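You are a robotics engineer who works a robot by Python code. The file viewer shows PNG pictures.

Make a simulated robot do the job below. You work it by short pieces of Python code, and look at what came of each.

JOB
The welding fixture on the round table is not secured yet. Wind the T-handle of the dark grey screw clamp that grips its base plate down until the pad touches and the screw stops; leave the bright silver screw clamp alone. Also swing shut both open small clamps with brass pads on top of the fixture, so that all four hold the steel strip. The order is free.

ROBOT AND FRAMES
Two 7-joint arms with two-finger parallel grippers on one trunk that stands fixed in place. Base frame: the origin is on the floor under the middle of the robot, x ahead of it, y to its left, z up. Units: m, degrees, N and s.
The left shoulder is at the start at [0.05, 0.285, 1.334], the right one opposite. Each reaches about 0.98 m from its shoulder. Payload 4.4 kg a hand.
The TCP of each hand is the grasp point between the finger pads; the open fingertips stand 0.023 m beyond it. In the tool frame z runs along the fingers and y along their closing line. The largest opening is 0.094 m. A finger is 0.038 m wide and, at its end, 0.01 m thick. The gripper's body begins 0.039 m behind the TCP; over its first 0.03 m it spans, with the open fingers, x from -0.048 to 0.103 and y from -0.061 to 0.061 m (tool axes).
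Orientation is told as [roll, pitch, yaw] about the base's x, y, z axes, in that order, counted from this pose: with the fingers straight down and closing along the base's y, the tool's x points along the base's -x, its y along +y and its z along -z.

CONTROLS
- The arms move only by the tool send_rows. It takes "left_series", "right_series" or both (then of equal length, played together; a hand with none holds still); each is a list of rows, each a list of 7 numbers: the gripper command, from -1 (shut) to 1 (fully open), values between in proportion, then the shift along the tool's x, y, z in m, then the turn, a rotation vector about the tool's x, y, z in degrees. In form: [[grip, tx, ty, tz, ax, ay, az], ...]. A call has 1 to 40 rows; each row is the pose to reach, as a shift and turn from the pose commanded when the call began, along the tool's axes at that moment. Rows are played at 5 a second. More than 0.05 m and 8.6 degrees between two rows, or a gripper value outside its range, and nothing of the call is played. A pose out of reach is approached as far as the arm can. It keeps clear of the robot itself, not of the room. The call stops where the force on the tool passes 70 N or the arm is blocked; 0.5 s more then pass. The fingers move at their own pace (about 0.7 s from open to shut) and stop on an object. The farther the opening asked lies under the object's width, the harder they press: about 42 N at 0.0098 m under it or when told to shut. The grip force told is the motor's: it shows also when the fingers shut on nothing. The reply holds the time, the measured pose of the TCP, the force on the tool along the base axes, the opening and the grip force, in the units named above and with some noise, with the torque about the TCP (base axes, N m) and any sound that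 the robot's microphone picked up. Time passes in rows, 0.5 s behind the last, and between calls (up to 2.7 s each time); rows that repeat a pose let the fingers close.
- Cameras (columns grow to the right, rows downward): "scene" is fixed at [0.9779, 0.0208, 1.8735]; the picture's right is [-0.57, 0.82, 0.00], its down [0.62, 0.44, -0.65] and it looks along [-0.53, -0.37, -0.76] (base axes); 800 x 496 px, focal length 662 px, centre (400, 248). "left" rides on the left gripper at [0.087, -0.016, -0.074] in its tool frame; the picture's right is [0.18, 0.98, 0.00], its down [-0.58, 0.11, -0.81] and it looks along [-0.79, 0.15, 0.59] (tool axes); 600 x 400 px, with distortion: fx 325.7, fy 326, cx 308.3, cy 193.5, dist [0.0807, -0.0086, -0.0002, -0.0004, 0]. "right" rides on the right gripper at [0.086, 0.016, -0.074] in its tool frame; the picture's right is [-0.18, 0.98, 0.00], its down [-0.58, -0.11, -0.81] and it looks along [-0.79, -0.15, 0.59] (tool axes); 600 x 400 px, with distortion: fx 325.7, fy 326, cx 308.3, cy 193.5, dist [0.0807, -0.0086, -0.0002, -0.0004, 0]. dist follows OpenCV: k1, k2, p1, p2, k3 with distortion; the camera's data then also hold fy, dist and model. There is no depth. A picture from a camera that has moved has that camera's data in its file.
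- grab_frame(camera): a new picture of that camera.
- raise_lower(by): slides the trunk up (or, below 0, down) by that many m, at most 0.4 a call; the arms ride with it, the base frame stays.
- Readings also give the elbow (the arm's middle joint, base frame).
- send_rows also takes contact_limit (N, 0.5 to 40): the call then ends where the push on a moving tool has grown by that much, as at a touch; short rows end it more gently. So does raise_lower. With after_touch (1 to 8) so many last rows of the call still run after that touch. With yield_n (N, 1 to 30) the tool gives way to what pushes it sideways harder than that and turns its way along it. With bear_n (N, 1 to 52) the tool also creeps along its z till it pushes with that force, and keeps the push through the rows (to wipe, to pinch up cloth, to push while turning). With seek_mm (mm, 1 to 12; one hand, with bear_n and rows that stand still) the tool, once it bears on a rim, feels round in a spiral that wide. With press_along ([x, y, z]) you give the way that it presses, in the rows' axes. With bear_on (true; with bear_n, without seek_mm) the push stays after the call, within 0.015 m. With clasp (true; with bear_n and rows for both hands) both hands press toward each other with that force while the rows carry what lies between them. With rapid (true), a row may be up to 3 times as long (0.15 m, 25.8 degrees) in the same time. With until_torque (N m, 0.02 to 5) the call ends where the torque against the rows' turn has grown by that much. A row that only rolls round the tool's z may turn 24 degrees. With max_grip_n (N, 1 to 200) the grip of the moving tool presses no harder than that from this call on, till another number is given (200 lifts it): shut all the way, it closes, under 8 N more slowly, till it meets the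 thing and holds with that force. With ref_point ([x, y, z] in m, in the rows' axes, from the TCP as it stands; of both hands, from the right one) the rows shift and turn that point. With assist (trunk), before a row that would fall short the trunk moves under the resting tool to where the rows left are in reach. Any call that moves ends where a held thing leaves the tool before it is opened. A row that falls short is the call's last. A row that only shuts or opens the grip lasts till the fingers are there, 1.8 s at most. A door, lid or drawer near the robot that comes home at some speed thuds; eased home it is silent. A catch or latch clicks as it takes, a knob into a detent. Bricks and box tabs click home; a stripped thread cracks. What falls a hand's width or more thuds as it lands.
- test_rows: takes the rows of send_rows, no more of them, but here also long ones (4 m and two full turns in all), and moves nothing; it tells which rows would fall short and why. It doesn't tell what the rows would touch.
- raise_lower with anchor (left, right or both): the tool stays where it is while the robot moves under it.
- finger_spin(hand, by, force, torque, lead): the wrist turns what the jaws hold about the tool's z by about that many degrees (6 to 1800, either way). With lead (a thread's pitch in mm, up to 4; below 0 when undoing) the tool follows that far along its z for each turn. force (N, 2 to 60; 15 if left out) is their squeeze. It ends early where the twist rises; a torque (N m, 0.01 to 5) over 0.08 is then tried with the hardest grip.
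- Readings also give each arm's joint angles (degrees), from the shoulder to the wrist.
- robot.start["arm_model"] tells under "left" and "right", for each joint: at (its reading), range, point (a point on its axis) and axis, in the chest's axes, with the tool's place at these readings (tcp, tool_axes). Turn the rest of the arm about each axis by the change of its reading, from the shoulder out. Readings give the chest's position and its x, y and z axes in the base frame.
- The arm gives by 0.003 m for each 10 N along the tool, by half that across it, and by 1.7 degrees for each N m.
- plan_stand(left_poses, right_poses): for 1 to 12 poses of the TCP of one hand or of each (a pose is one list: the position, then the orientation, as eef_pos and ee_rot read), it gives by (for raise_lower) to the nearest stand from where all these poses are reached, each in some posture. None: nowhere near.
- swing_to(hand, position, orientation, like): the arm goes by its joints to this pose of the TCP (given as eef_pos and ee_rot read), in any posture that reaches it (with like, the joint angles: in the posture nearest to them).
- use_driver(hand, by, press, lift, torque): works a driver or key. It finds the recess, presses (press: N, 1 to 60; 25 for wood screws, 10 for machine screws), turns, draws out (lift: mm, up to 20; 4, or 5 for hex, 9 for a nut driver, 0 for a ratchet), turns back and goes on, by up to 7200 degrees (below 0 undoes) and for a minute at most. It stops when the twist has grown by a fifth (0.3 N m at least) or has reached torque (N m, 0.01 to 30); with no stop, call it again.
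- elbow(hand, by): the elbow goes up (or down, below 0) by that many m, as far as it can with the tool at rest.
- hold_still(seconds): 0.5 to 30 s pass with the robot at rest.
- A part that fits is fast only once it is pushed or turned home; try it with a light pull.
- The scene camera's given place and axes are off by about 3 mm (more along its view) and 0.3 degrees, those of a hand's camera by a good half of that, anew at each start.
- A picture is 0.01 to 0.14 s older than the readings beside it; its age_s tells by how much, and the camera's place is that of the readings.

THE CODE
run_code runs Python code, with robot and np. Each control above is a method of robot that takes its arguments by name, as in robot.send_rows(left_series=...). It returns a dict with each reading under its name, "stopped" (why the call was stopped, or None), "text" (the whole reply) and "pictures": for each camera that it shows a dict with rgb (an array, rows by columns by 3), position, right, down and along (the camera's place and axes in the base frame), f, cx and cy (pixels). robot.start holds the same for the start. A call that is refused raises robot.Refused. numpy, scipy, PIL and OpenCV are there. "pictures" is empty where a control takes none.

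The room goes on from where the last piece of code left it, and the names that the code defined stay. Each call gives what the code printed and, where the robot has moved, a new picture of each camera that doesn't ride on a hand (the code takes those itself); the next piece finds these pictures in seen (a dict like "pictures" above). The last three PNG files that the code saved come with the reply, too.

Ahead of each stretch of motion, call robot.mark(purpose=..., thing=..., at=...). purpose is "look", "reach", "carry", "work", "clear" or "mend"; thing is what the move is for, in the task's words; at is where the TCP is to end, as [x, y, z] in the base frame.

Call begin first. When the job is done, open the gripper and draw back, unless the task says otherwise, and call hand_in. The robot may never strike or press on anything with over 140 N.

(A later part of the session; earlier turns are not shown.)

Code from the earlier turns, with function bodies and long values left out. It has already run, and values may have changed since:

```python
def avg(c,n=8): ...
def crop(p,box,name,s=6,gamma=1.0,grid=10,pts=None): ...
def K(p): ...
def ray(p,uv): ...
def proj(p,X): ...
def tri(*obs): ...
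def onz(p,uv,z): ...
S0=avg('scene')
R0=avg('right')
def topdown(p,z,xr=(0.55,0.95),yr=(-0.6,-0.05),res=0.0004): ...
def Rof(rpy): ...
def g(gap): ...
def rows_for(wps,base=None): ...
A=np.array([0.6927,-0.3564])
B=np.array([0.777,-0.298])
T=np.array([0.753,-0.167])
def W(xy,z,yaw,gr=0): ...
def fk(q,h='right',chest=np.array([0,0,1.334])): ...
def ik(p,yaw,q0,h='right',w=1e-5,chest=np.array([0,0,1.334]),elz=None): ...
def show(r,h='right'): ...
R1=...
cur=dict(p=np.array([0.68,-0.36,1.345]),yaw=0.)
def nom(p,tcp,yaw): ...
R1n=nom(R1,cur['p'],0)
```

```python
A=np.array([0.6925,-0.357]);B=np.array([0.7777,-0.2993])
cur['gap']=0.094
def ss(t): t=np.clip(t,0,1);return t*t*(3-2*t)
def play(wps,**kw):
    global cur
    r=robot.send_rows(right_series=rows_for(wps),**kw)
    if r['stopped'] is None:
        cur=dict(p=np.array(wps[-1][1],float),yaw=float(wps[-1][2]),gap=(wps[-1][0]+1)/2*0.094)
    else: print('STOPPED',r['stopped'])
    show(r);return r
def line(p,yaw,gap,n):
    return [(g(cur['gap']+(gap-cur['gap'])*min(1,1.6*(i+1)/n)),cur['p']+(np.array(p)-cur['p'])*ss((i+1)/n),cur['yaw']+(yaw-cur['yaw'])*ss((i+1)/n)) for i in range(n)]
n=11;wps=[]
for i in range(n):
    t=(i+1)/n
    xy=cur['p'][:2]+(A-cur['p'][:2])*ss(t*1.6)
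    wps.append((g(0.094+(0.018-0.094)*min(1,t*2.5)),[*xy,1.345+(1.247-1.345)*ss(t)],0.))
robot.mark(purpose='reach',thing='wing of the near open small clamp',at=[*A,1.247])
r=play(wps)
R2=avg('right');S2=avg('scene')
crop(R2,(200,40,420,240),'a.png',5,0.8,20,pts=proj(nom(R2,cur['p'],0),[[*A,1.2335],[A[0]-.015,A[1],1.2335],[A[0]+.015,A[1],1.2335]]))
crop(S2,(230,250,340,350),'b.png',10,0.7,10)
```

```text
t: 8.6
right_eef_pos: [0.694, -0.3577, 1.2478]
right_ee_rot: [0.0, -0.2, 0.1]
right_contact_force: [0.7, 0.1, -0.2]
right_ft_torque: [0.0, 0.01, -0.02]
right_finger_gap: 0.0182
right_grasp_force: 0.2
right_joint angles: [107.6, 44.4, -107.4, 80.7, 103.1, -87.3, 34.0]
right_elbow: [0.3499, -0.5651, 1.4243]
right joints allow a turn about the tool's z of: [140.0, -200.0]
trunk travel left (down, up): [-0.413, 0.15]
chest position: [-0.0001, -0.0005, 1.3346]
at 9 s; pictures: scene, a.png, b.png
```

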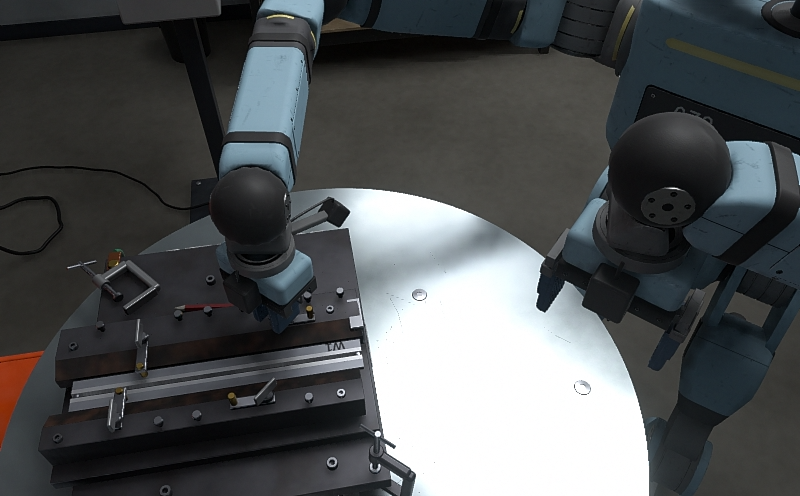

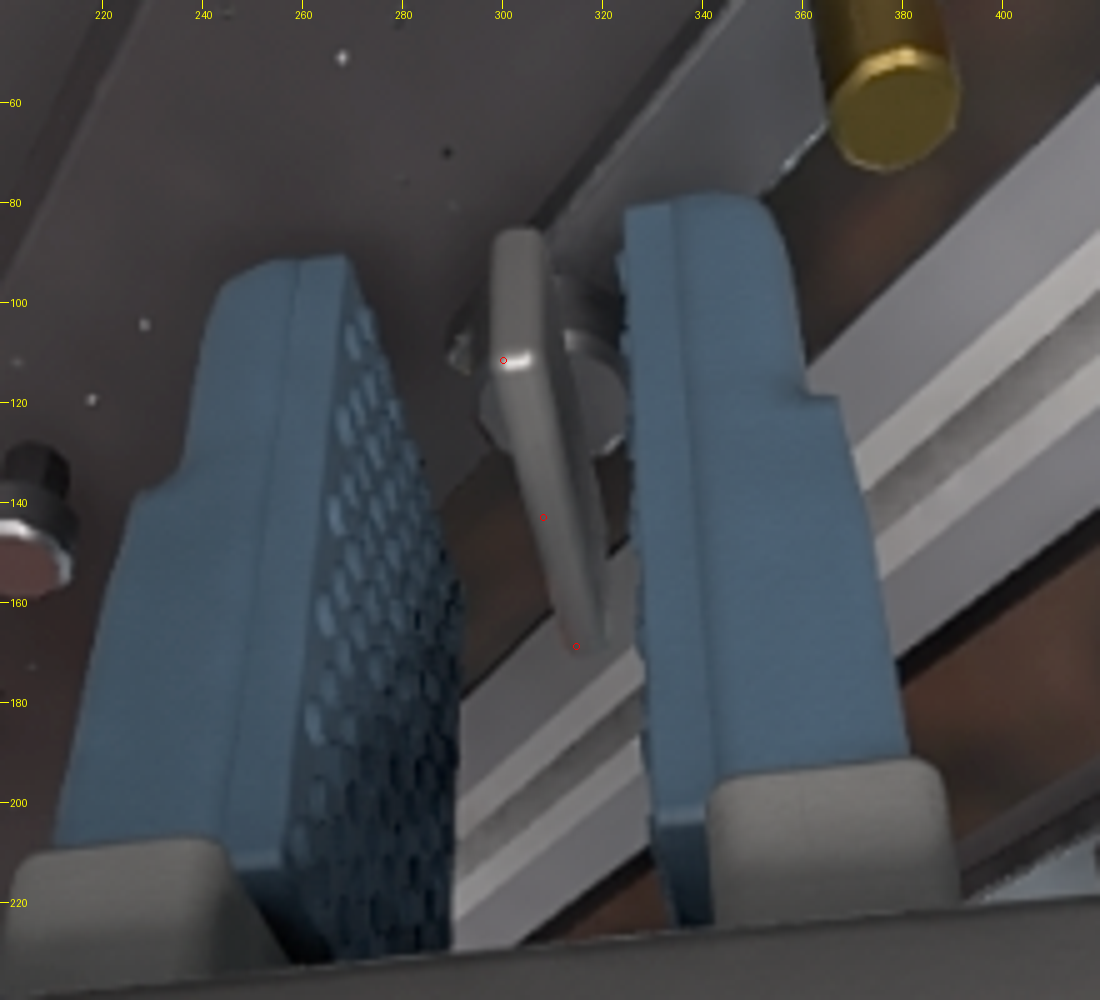

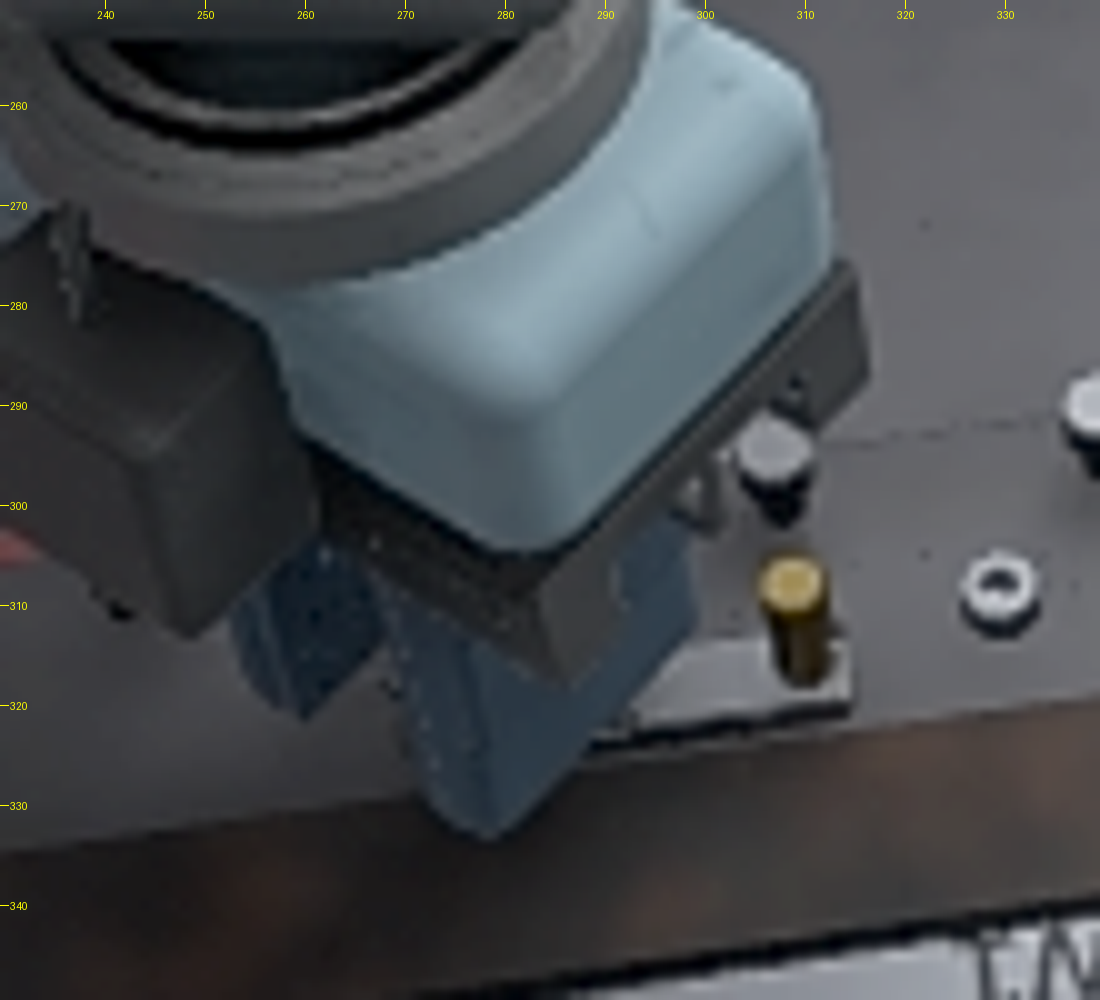

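```python
A=np.array([0.6925,-0.3563])
robot.mark(purpose='work',thing='swing the near small clamp shut by its wing',at=[*A,1.247])
r=play([W(A,1.247,0,-1)])
n=12
r=play([W(A,1.247,-120*ss((i+1)/n),-1) for i in range(n)],until_torque=0.5)
R3=avg('right');S3=avg('scene')
crop(R3,(0,0,600,260),'a.png',3,0.8,20)
crop(S3,(220,250,380,400),'b.png',7,0.7,10)
```

```text
t: 9.4
right_eef_pos: [0.6926, -0.3541, 1.2486]
right_ee_rot: [0.0, -0.2, 0.0]
right_contact_force: [0.9, 3.7, 0.0]
right_ft_torque: [0.04, -0.01, -0.03]
right_finger_gap: 0.0038
right_grasp_force: 42.5
right_joint angles: [107.6, 44.3, -107.3, 80.8, 103.1, -87.3, 34.3]
right_elbow: [0.3499, -0.5651, 1.4243]
right joints allow a turn about the tool's z of: [140.0, -200.0]
trunk travel left (down, up): [-0.413, 0.15]
chest position: [-0.0, -0.0001, 1.3346]
t: 12.0
right_eef_pos: [0.6911, -0.3553, 1.2479]
right_ee_rot: [0.0, 0.1, -119.9]
right_contact_force: [-3.3, 1.0, 1.8]
right_ft_torque: [0.04, -0.03, 0.13]
right_finger_gap: 0.0038
right_grasp_force: 42.3
right_joint angles: [113.3, 42.7, -116.7, 80.8, 108.6, -82.9, 152.9]
right_elbow: [0.3507, -0.5573, 1.4535]
right joints allow a turn about the tool's z of: [20.0, -320.0]
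trunk travel left (down, up): [-0.413, 0.15]
chest position: [-0.001, 0.0005, 1.3342]
at 12 s; pictures: scene, a.png, b.png
```

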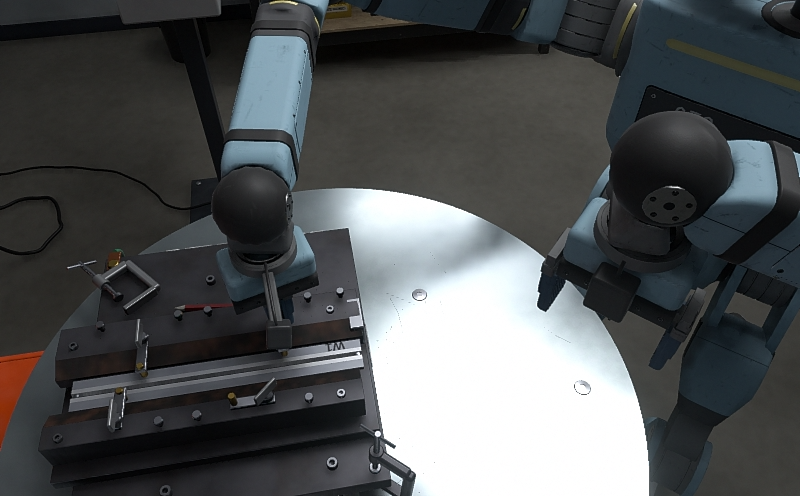

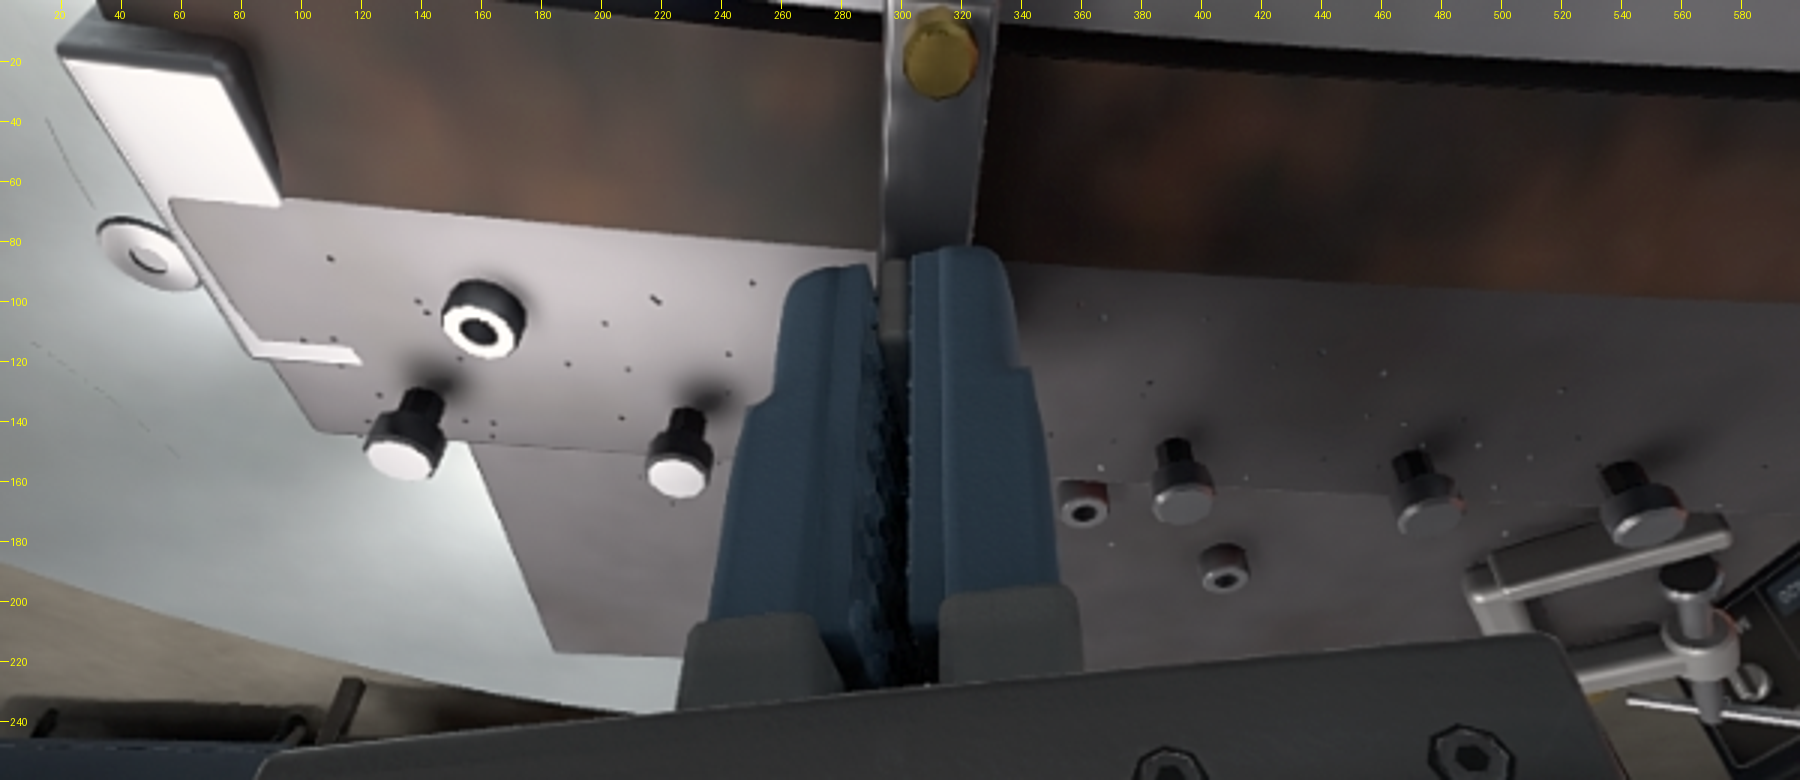

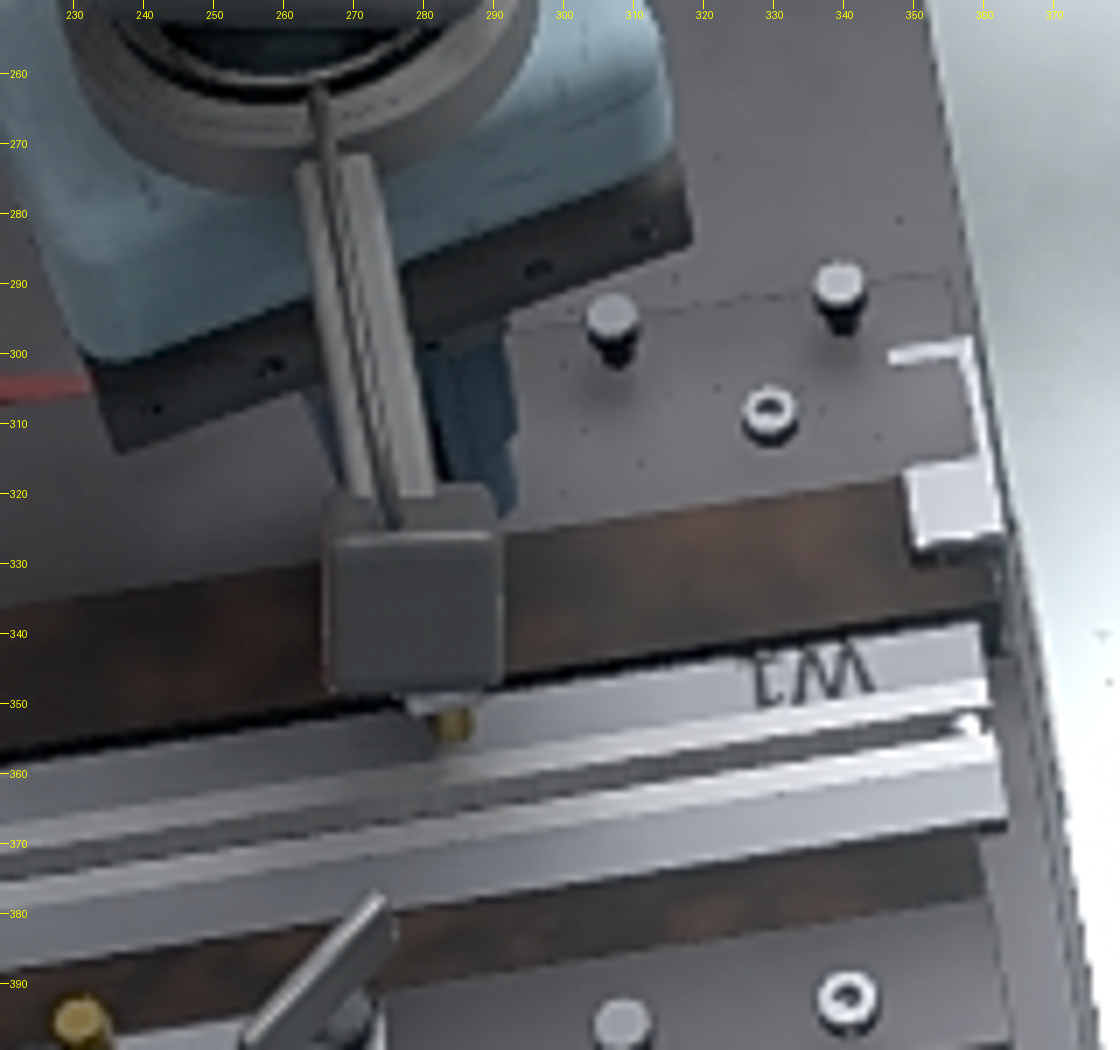

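```python
A=np.array([0.6921,-0.356])
r=play([W(A,1.247,y,-1) for y in [-124,-128,-131,-133.5,-135.5,-137,-138,-139]],until_torque=0.45)
R4=avg('right');S4=avg('scene')
crop(R4,(0,0,600,260),'a.png',3,0.8,20)
crop(S4,(220,250,380,400),'b.png',7,0.7,10)
```

```text
STOPPED stopped in row 7 (right hand): the torque grew by the amount asked; the commanded pose is now the measured one
t: 13.8
right_eef_pos: [0.6909, -0.3552, 1.2479]
right_ee_rot: [0.0, 0.0, -135.1]
right_contact_force: [-2.3, -1.7, 2.3]
right_ft_torque: [0.04, 0.02, 0.15]
right_finger_gap: 0.0038
right_grasp_force: 42.2
right_joint angles: [113.9, 42.5, -117.7, 81.0, 109.1, -82.4, 168.0]
right_elbow: [0.3464, -0.5567, 1.4547]
right joints allow a turn about the tool's z of: [0.0, -340.0]
trunk travel left (down, up): [-0.414, 0.15]
chest position: [-0.0023, 0.0007, 1.3335]
heard: click
stopped in row 7 (right hand): the torque grew by the amount asked; the commanded pose is now the measured one
at 14 s; pictures: scene, a.png, b.png
```

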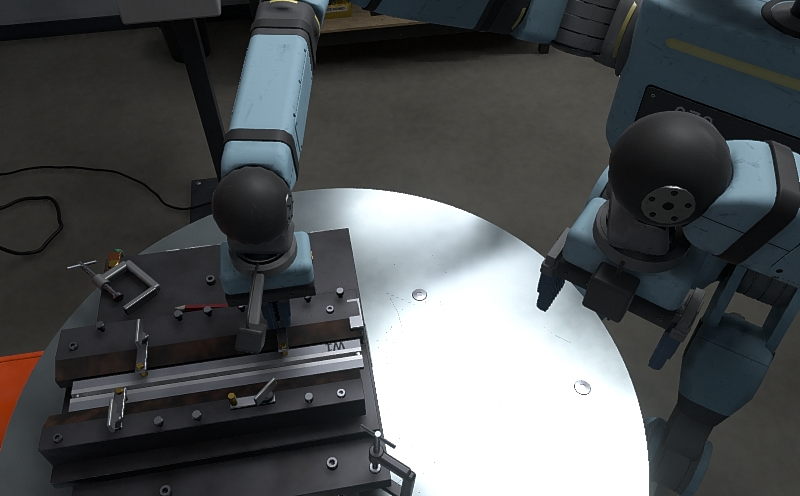

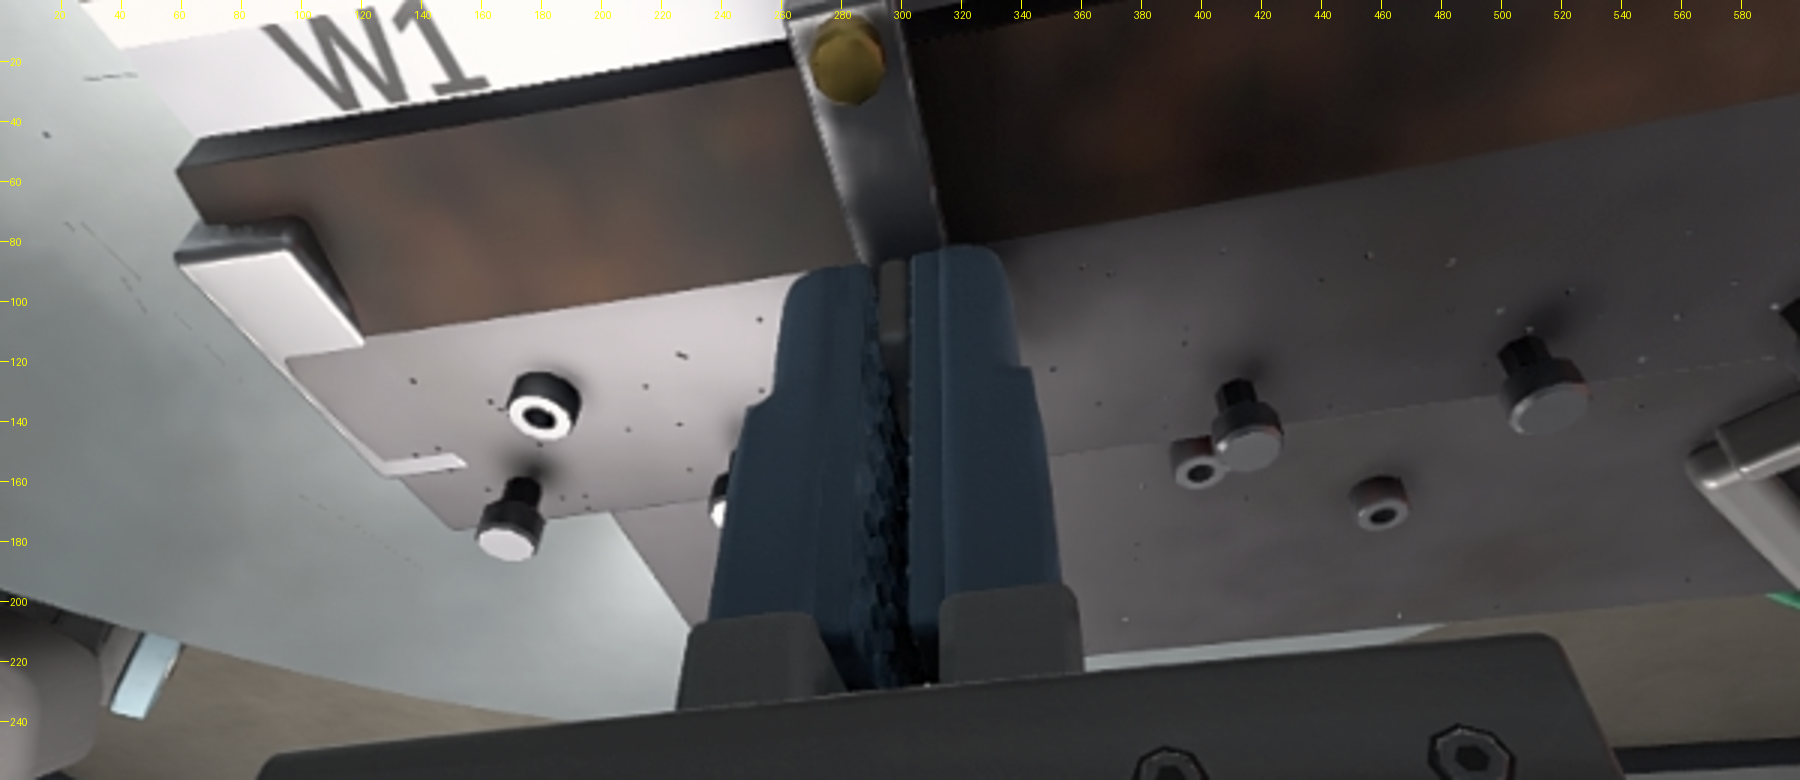

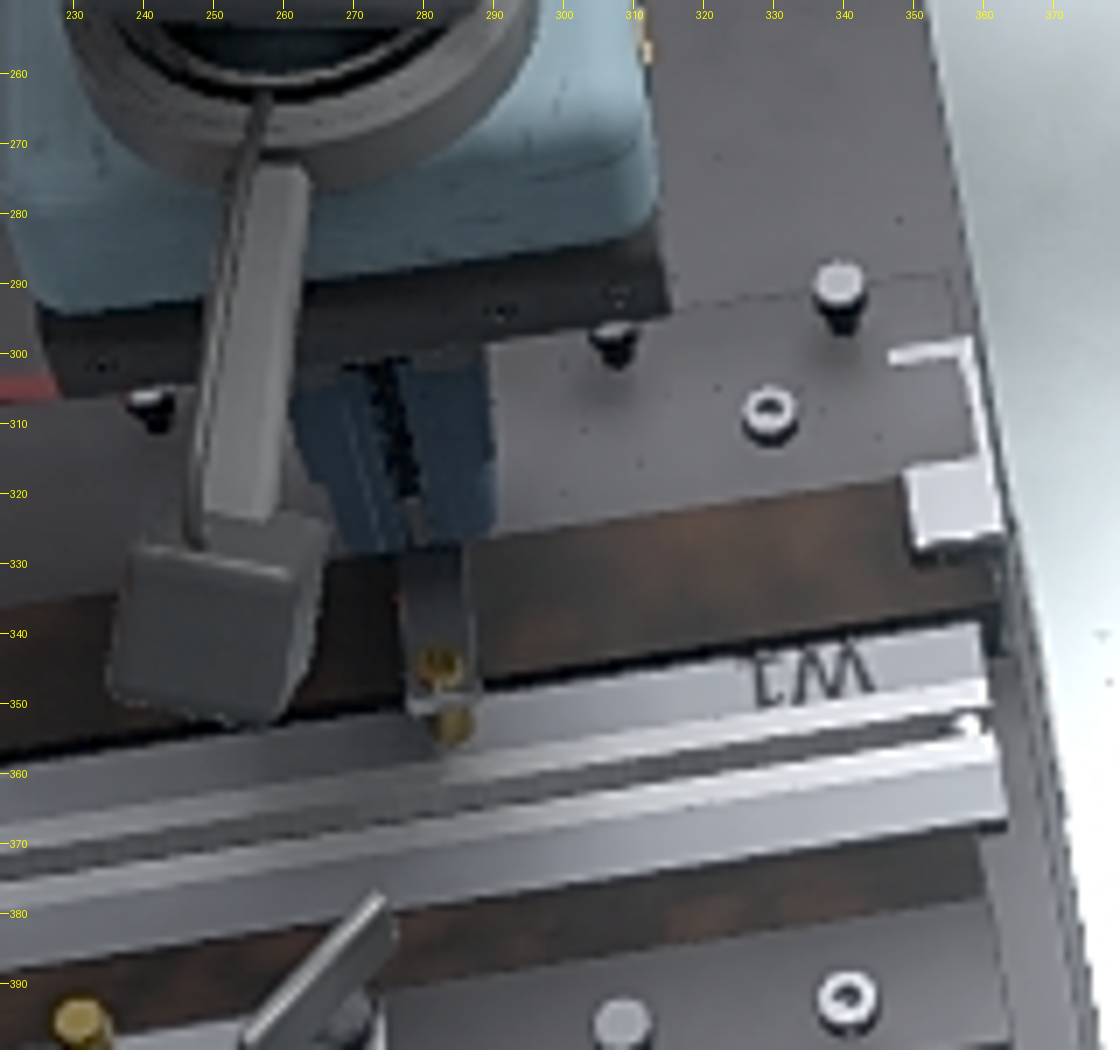

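```python
cur=dict(p=np.array([0.6915,-0.3555,1.2475]),yaw=-135.1,gap=0.004)
print(fk(np.array(r['right_joint angles']),chest=np.array(r['chest position']))[0],R4['position']-Rof([0,0,-135.1])@np.array([0.086,0.016,-0.074]))
for yaw in [-45,-90,-115,-138]:
    R=Rof([0,0,yaw])
    pts=np.array([np.r_[B,1.247]+R@np.array(v) for v in [[0.103,0,-0.06],[0.103,0.035,-0.06],[0.103,0.0,-0.1],[0.04,0.061,-0.039],[0.04,-0.061,-0.039]]])
    print(yaw,pts.round(3).tolist(),proj(S0,pts).round().tolist())
print(ik(np.r_[B,1.247],-135,np.array(r['right_joint angles'])))
crop(R2,(300,60,600,260),'a.png',5,0.8,20)
for nm,l,Rs in [('blue',(373,221),((400,216),(435,170))),('blue',(432,178),((435,170),(520,115))),('lblue',(413,218),((403,218),(440,188))),('lblue',(436,205),((440,188),(531,132))),('green',(570,180),((543,153),(599,126)))]:
    best=min((tri((R1,l),(R0,tuple(np.array(Rs[0])+(np.array(Rs[1])-Rs[0])*t)))[::-1]+(t,) for t in np.linspace(-.5,2,200)),key=lambda a:a[0][0])
    print(nm,l,best)
```

```text
[ 0.6889 -0.3547  1.2462] [ 0.6912 -0.3553  1.2485]
-45 [[0.705, -0.226, 1.307], [0.73, -0.202, 1.307], [0.705, -0.226, 1.347], [0.793, -0.228, 1.286], [0.706, -0.314, 1.286]] [[354.0, 336.0], [359.0, 366.0], [352.0, 314.0], [299.0, 411.0], [290.0, 309.0]]
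-90 [[0.778, -0.196, 1.307], [0.813, -0.196, 1.307], [0.778, -0.196, 1.347], [0.839, -0.259, 1.286], [0.717, -0.259, 1.286]] [[332.0, 406.0], [308.0, 435.0], [329.0, 385.0], [242.0, 430.0], [324.0, 340.0]]
-115 [[0.821, -0.206, 1.307], [0.853, -0.221, 1.307], [0.821, -0.206, 1.347], [0.85, -0.289, 1.286], [0.739, -0.237, 1.286]] [[294.0, 437.0], [258.0, 456.0], [288.0, 417.0], [211.0, 423.0], [326.0, 366.0]]
-138 [[0.854, -0.23, 1.307], [0.878, -0.256, 1.307], [0.854, -0.23, 1.347], [0.848, -0.318, 1.286], [0.767, -0.227, 1.286]] [[249.0, 451.0], [209.0, 455.0], [240.0, 431.0], [191.0, 405.0], [317.0, 391.0]]
(array([ 107.7794,   27.7825, -115.1499,   59.5227,  112.0029,  -84.2157,  162.147 ]), np.float64(1.1924701415683013e-06))
blue (373, 221) ([0.0, 0.0], array([ 0.8294, -0.3336,  1.2786]), np.float64(1.0577889447236182))
blue (432, 178) ([0.0001, 0.0001], array([ 1.0474, -0.2198,  1.077 ]), np.float64(0.2788944723618091))
lblue (413, 218) ([0.0, 0.0], array([ 1.004 , -0.271 ,  1.1758]), np.float64(1.2085427135678393))
lblue (436, 205) ([0.0, 0.0], array([ 1.0206, -0.2323,  1.1475]), np.float64(0.26633165829145733))
green (570, 180) ([0.0001, 0.0001], array([ 0.8633, -0.1608,  1.2347]), np.float64(0.40452261306532666))
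at 14 s; pictures: a.png
```

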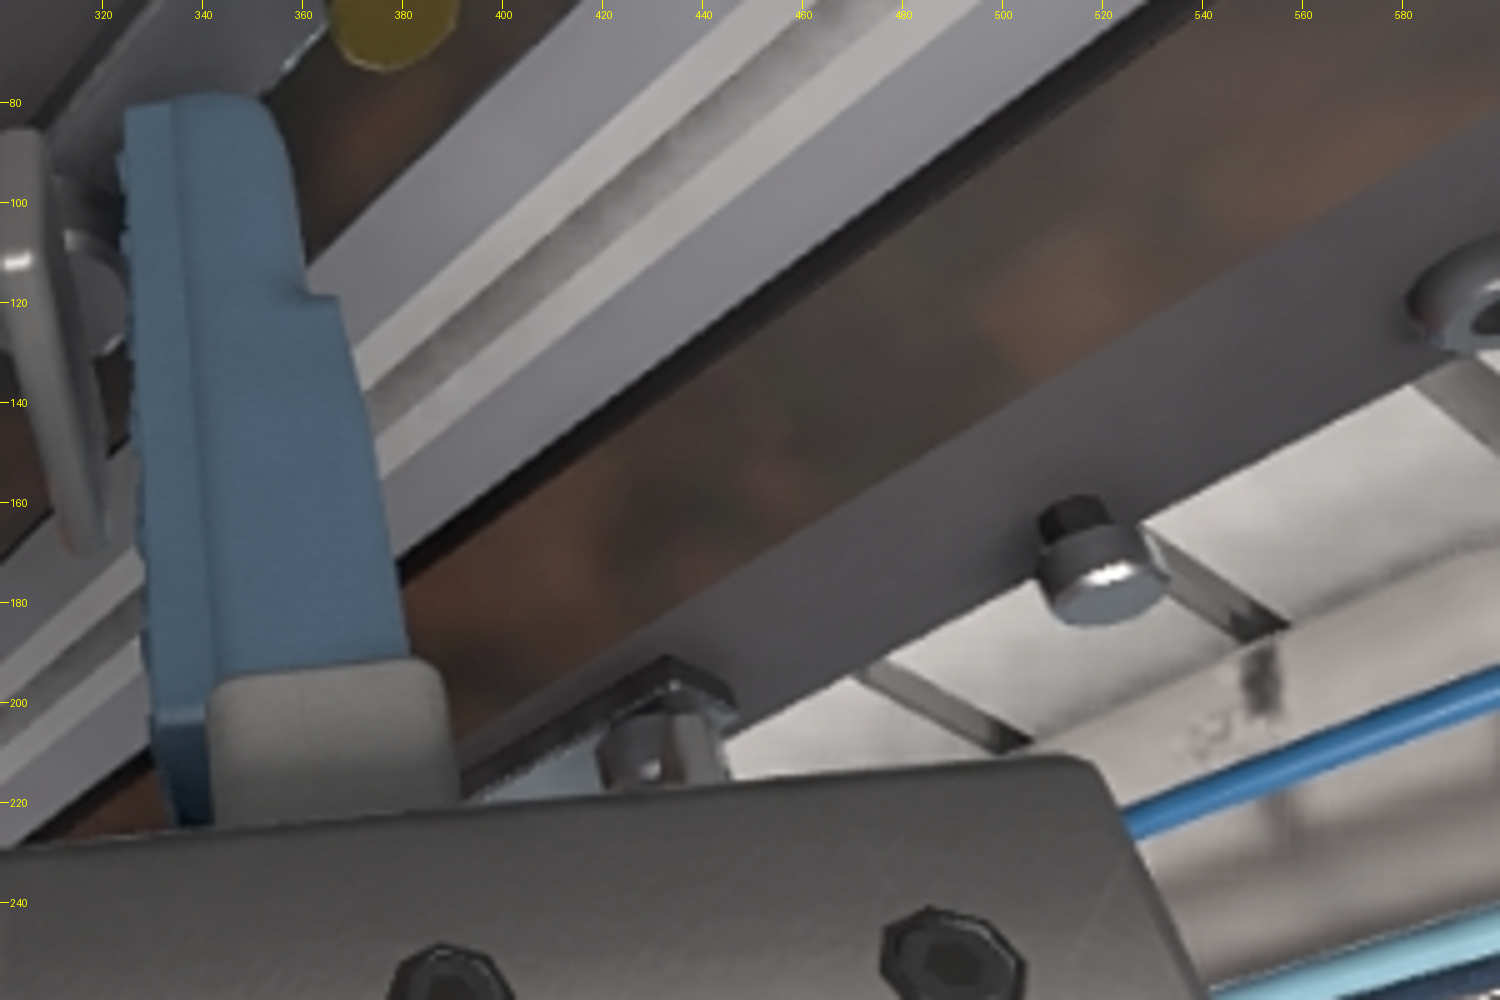

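```python
def trap(n,a=2):
    v=np.array([min(1,(i+1)/(a+1),(n-i)/(a+1)) for i in range(n)]);return np.cumsum(v)/v.sum()
B=np.array([0.7775,-0.2987])
p0=cur['p'].copy();y0=cur['yaw'];G=g(0.018)
robot.mark(purpose='clear',thing='near small clamp, now shut',at=[p0[0],p0[1],1.27])
wps=[(G,p0,y0)]
tr=trap(18,2)
zs=[1.254,1.264,1.272,1.277,1.279]+[1.28]*11+[1.277,1.271,1.263,1.255,1.249,1.247]
for i,z in enumerate(zs):
    yaw=y0+(0-y0)*(0 if i<1 else tr[min(i-1,17)])
    xy=p0[:2]+(B-p0[:2])*ss((i-1)/16)
    wps.append((G,[*xy,z],yaw))
print(np.abs(np.diff([w[2] for w in wps])).max())
r=play(wps[:1])
robot.mark(purpose='reach',thing='wing of the far open small clamp',at=[*B,1.247])
r=play(wps[1:])
R5=avg('right');S5=avg('scene')
crop(R5,(200,40,420,240),'a.png',5,0.8,20,pts=proj(nom(R5,cur['p'],0),[[*B,1.2335],[B[0]-.015,B[1],1.2335],[B[0]+.015,B[1],1.2335]]))
crop(S5,(200,270,380,430),'b.png',7,0.7,10)
```

```text
8.443750000000009
t: 14.7
right_eef_pos: [0.6915, -0.3571, 1.2478]
right_ee_rot: [0.0, 0.0, -135.1]
right_contact_force: [0.6, 0.3, -0.3]
right_mean force: [-0.85, -0.56, 0.75]
right_ft_torque: [0.0, -0.01, 0.01]
right_finger_gap: 0.0181
right_grasp_force: 0.1
right_joint angles: [113.9, 42.5, -117.7, 80.9, 109.1, -82.4, 167.9]
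right_elbow: [0.3464, -0.5567, 1.4547]
right joints allow a turn about the tool's z of: [0.0, -340.0]
trunk travel left (down, up): [-0.414, 0.15]
chest position: [-0.002, 0.0008, 1.3335]
t: 19.6
right_eef_pos: [0.7784, -0.2988, 1.2475]
right_ee_rot: [-0.2, 0.1, -0.1]
right_contact_force: [-0.7, -0.8, 0.0]
right_ft_torque: [0.02, -0.01, -0.02]
right_finger_gap: 0.0181
right_grasp_force: 0.0
right_joint angles: [103.5, 29.0, -105.9, 59.2, 104.8, -88.4, 28.4]
right_elbow: [0.4177, -0.4722, 1.4155]
right joints allow a turn about the tool's z of: [150.0, -200.0]
trunk travel left (down, up): [-0.414, 0.15]
chest position: [-0.0019, 0.0008, 1.3331]
at 20 s; pictures: scene, a.png, b.png
```

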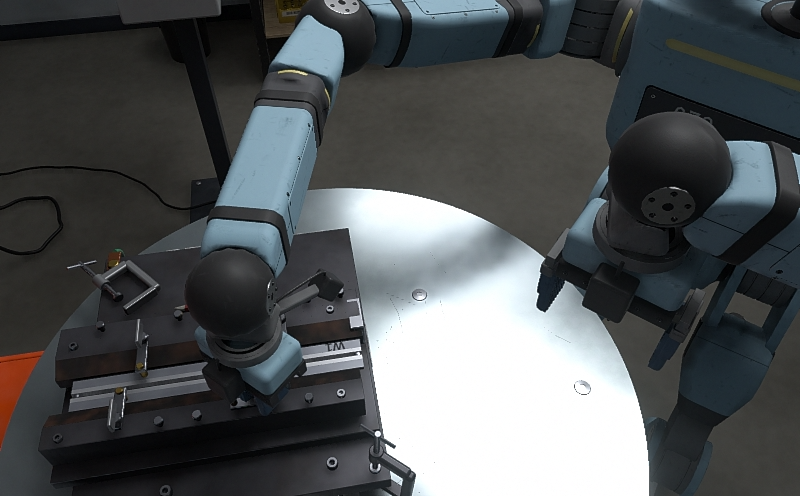

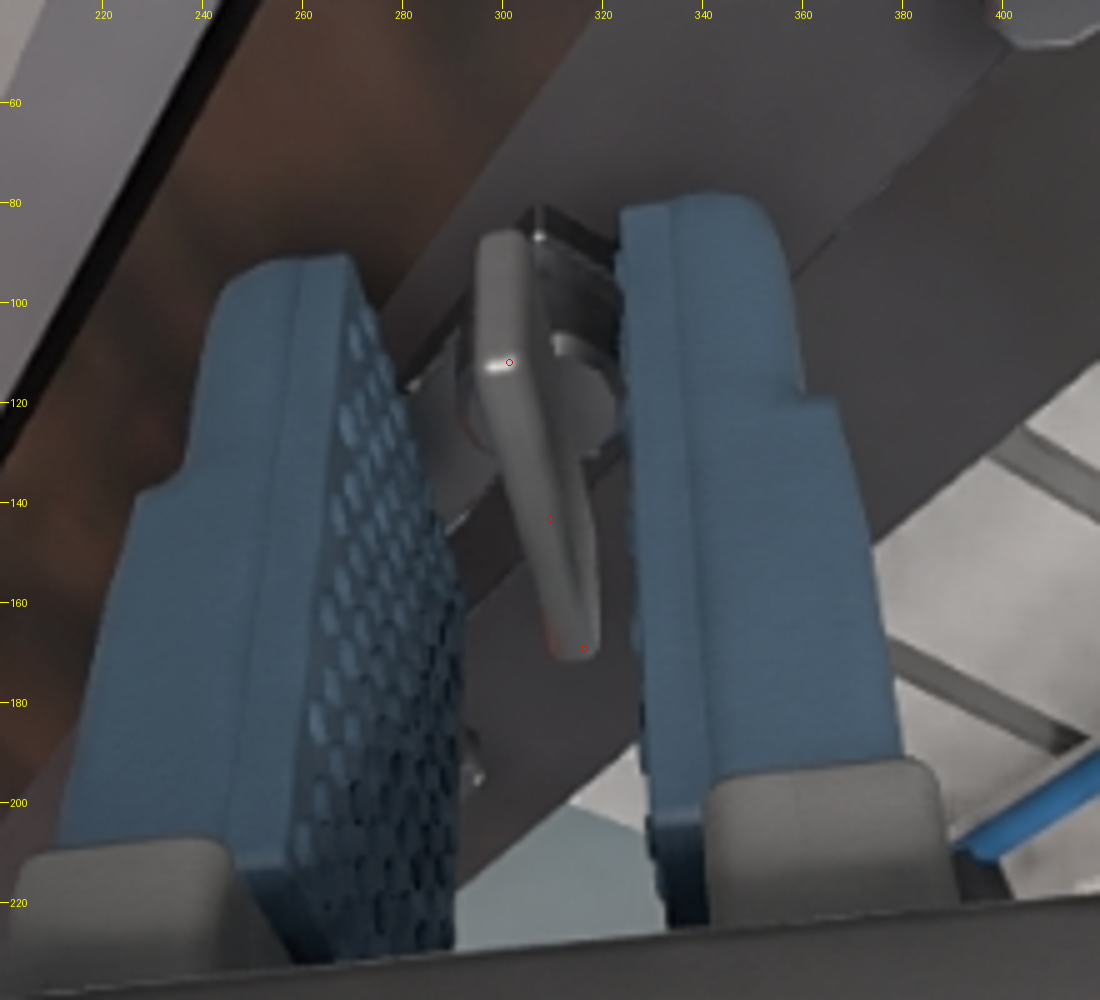

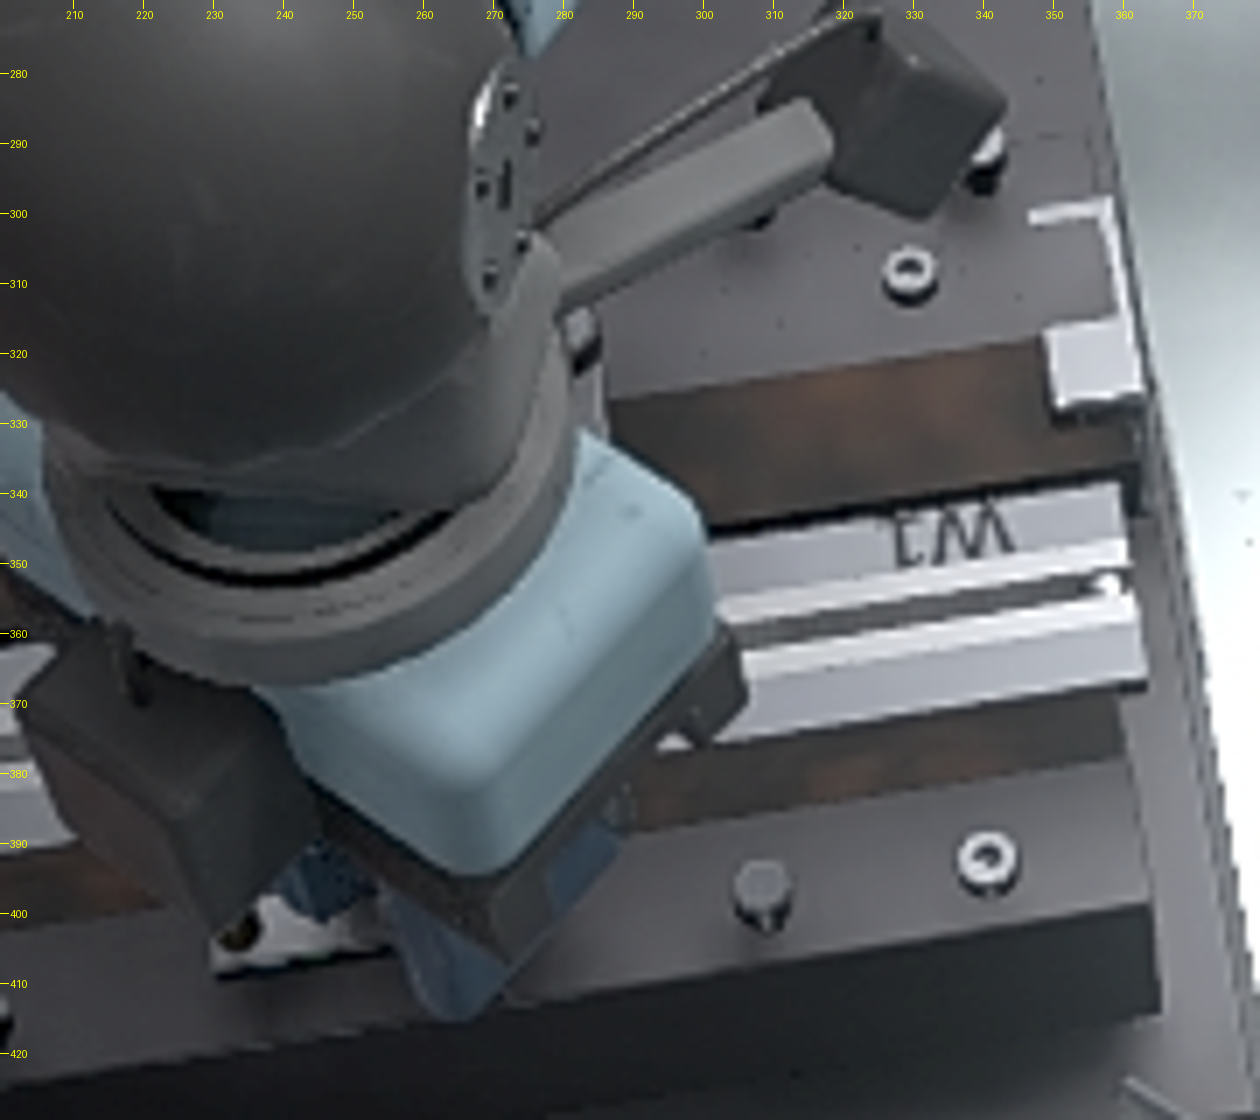

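```python
B=np.array([0.7776,-0.298])
robot.mark(purpose='work',thing='swing the far small clamp shut by its wing',at=[*B,1.247])
r=play([W(B,1.247,0,-1)])
ys=[-4,-13,-26,-41,-56,-71,-86,-100,-111,-119,-125,-129,-132,-134.5,-136.5,-138,-139,-140]
r=play([W(B,1.247,y,-1) for y in ys],until_torque=0.58)
print(fk(np.array(r['right_joint angles']),chest=np.array(r['chest position']))[0])
R6=avg('right');S6=avg('scene')
crop(R6,(0,0,600,260),'a.png',3,0.8,20)
crop(S6,(200,270,420,496),'b.png',5,0.7,10)
```

```text
t: 20.1
right_eef_pos: [0.7785, -0.2989, 1.2475]
right_ee_rot: [-0.1, 0.1, 0.0]
right_contact_force: [1.0, 0.1, 2.3]
right_ft_torque: [0.05, -0.07, 0.03]
right_finger_gap: 0.0036
right_grasp_force: 42.1
right_joint angles: [103.5, 29.0, -105.8, 59.2, 104.9, -88.3, 28.4]
right_elbow: [0.4178, -0.4703, 1.4132]
right joints allow a turn about the tool's z of: [150.0, -200.0]
trunk travel left (down, up): [-0.414, 0.15]
chest position: [-0.0019, 0.0011, 1.3331]
STOPPED stopped in row 17 (right hand): the torque grew by the amount asked; the commanded pose is now the measured one
t: 23.8
right_eef_pos: [0.7754, -0.2997, 1.2481]
right_ee_rot: [0.0, 0.2, -135.0]
right_contact_force: [-2.6, -2.2, 0.6]
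right_ft_torque: [-0.03, -0.02, 0.2]
right_finger_gap: 0.0038
right_grasp_force: 42.0
right_joint angles: [108.2, 28.0, -115.7, 60.2, 112.4, -83.9, 162.4]
right_elbow: [0.4121, -0.4665, 1.4442]
right joints allow a turn about the tool's z of: [10.0, -330.0]
trunk travel left (down, up): [-0.413, 0.15]
chest position: [-0.0023, 0.0005, 1.3334]
heard: click
stopped in row 17 (right hand): the torque grew by the amount asked; the commanded pose is now the measured one
[ 0.7732 -0.2988  1.2468]
at 24 s; pictures: scene, a.png, b.png
```

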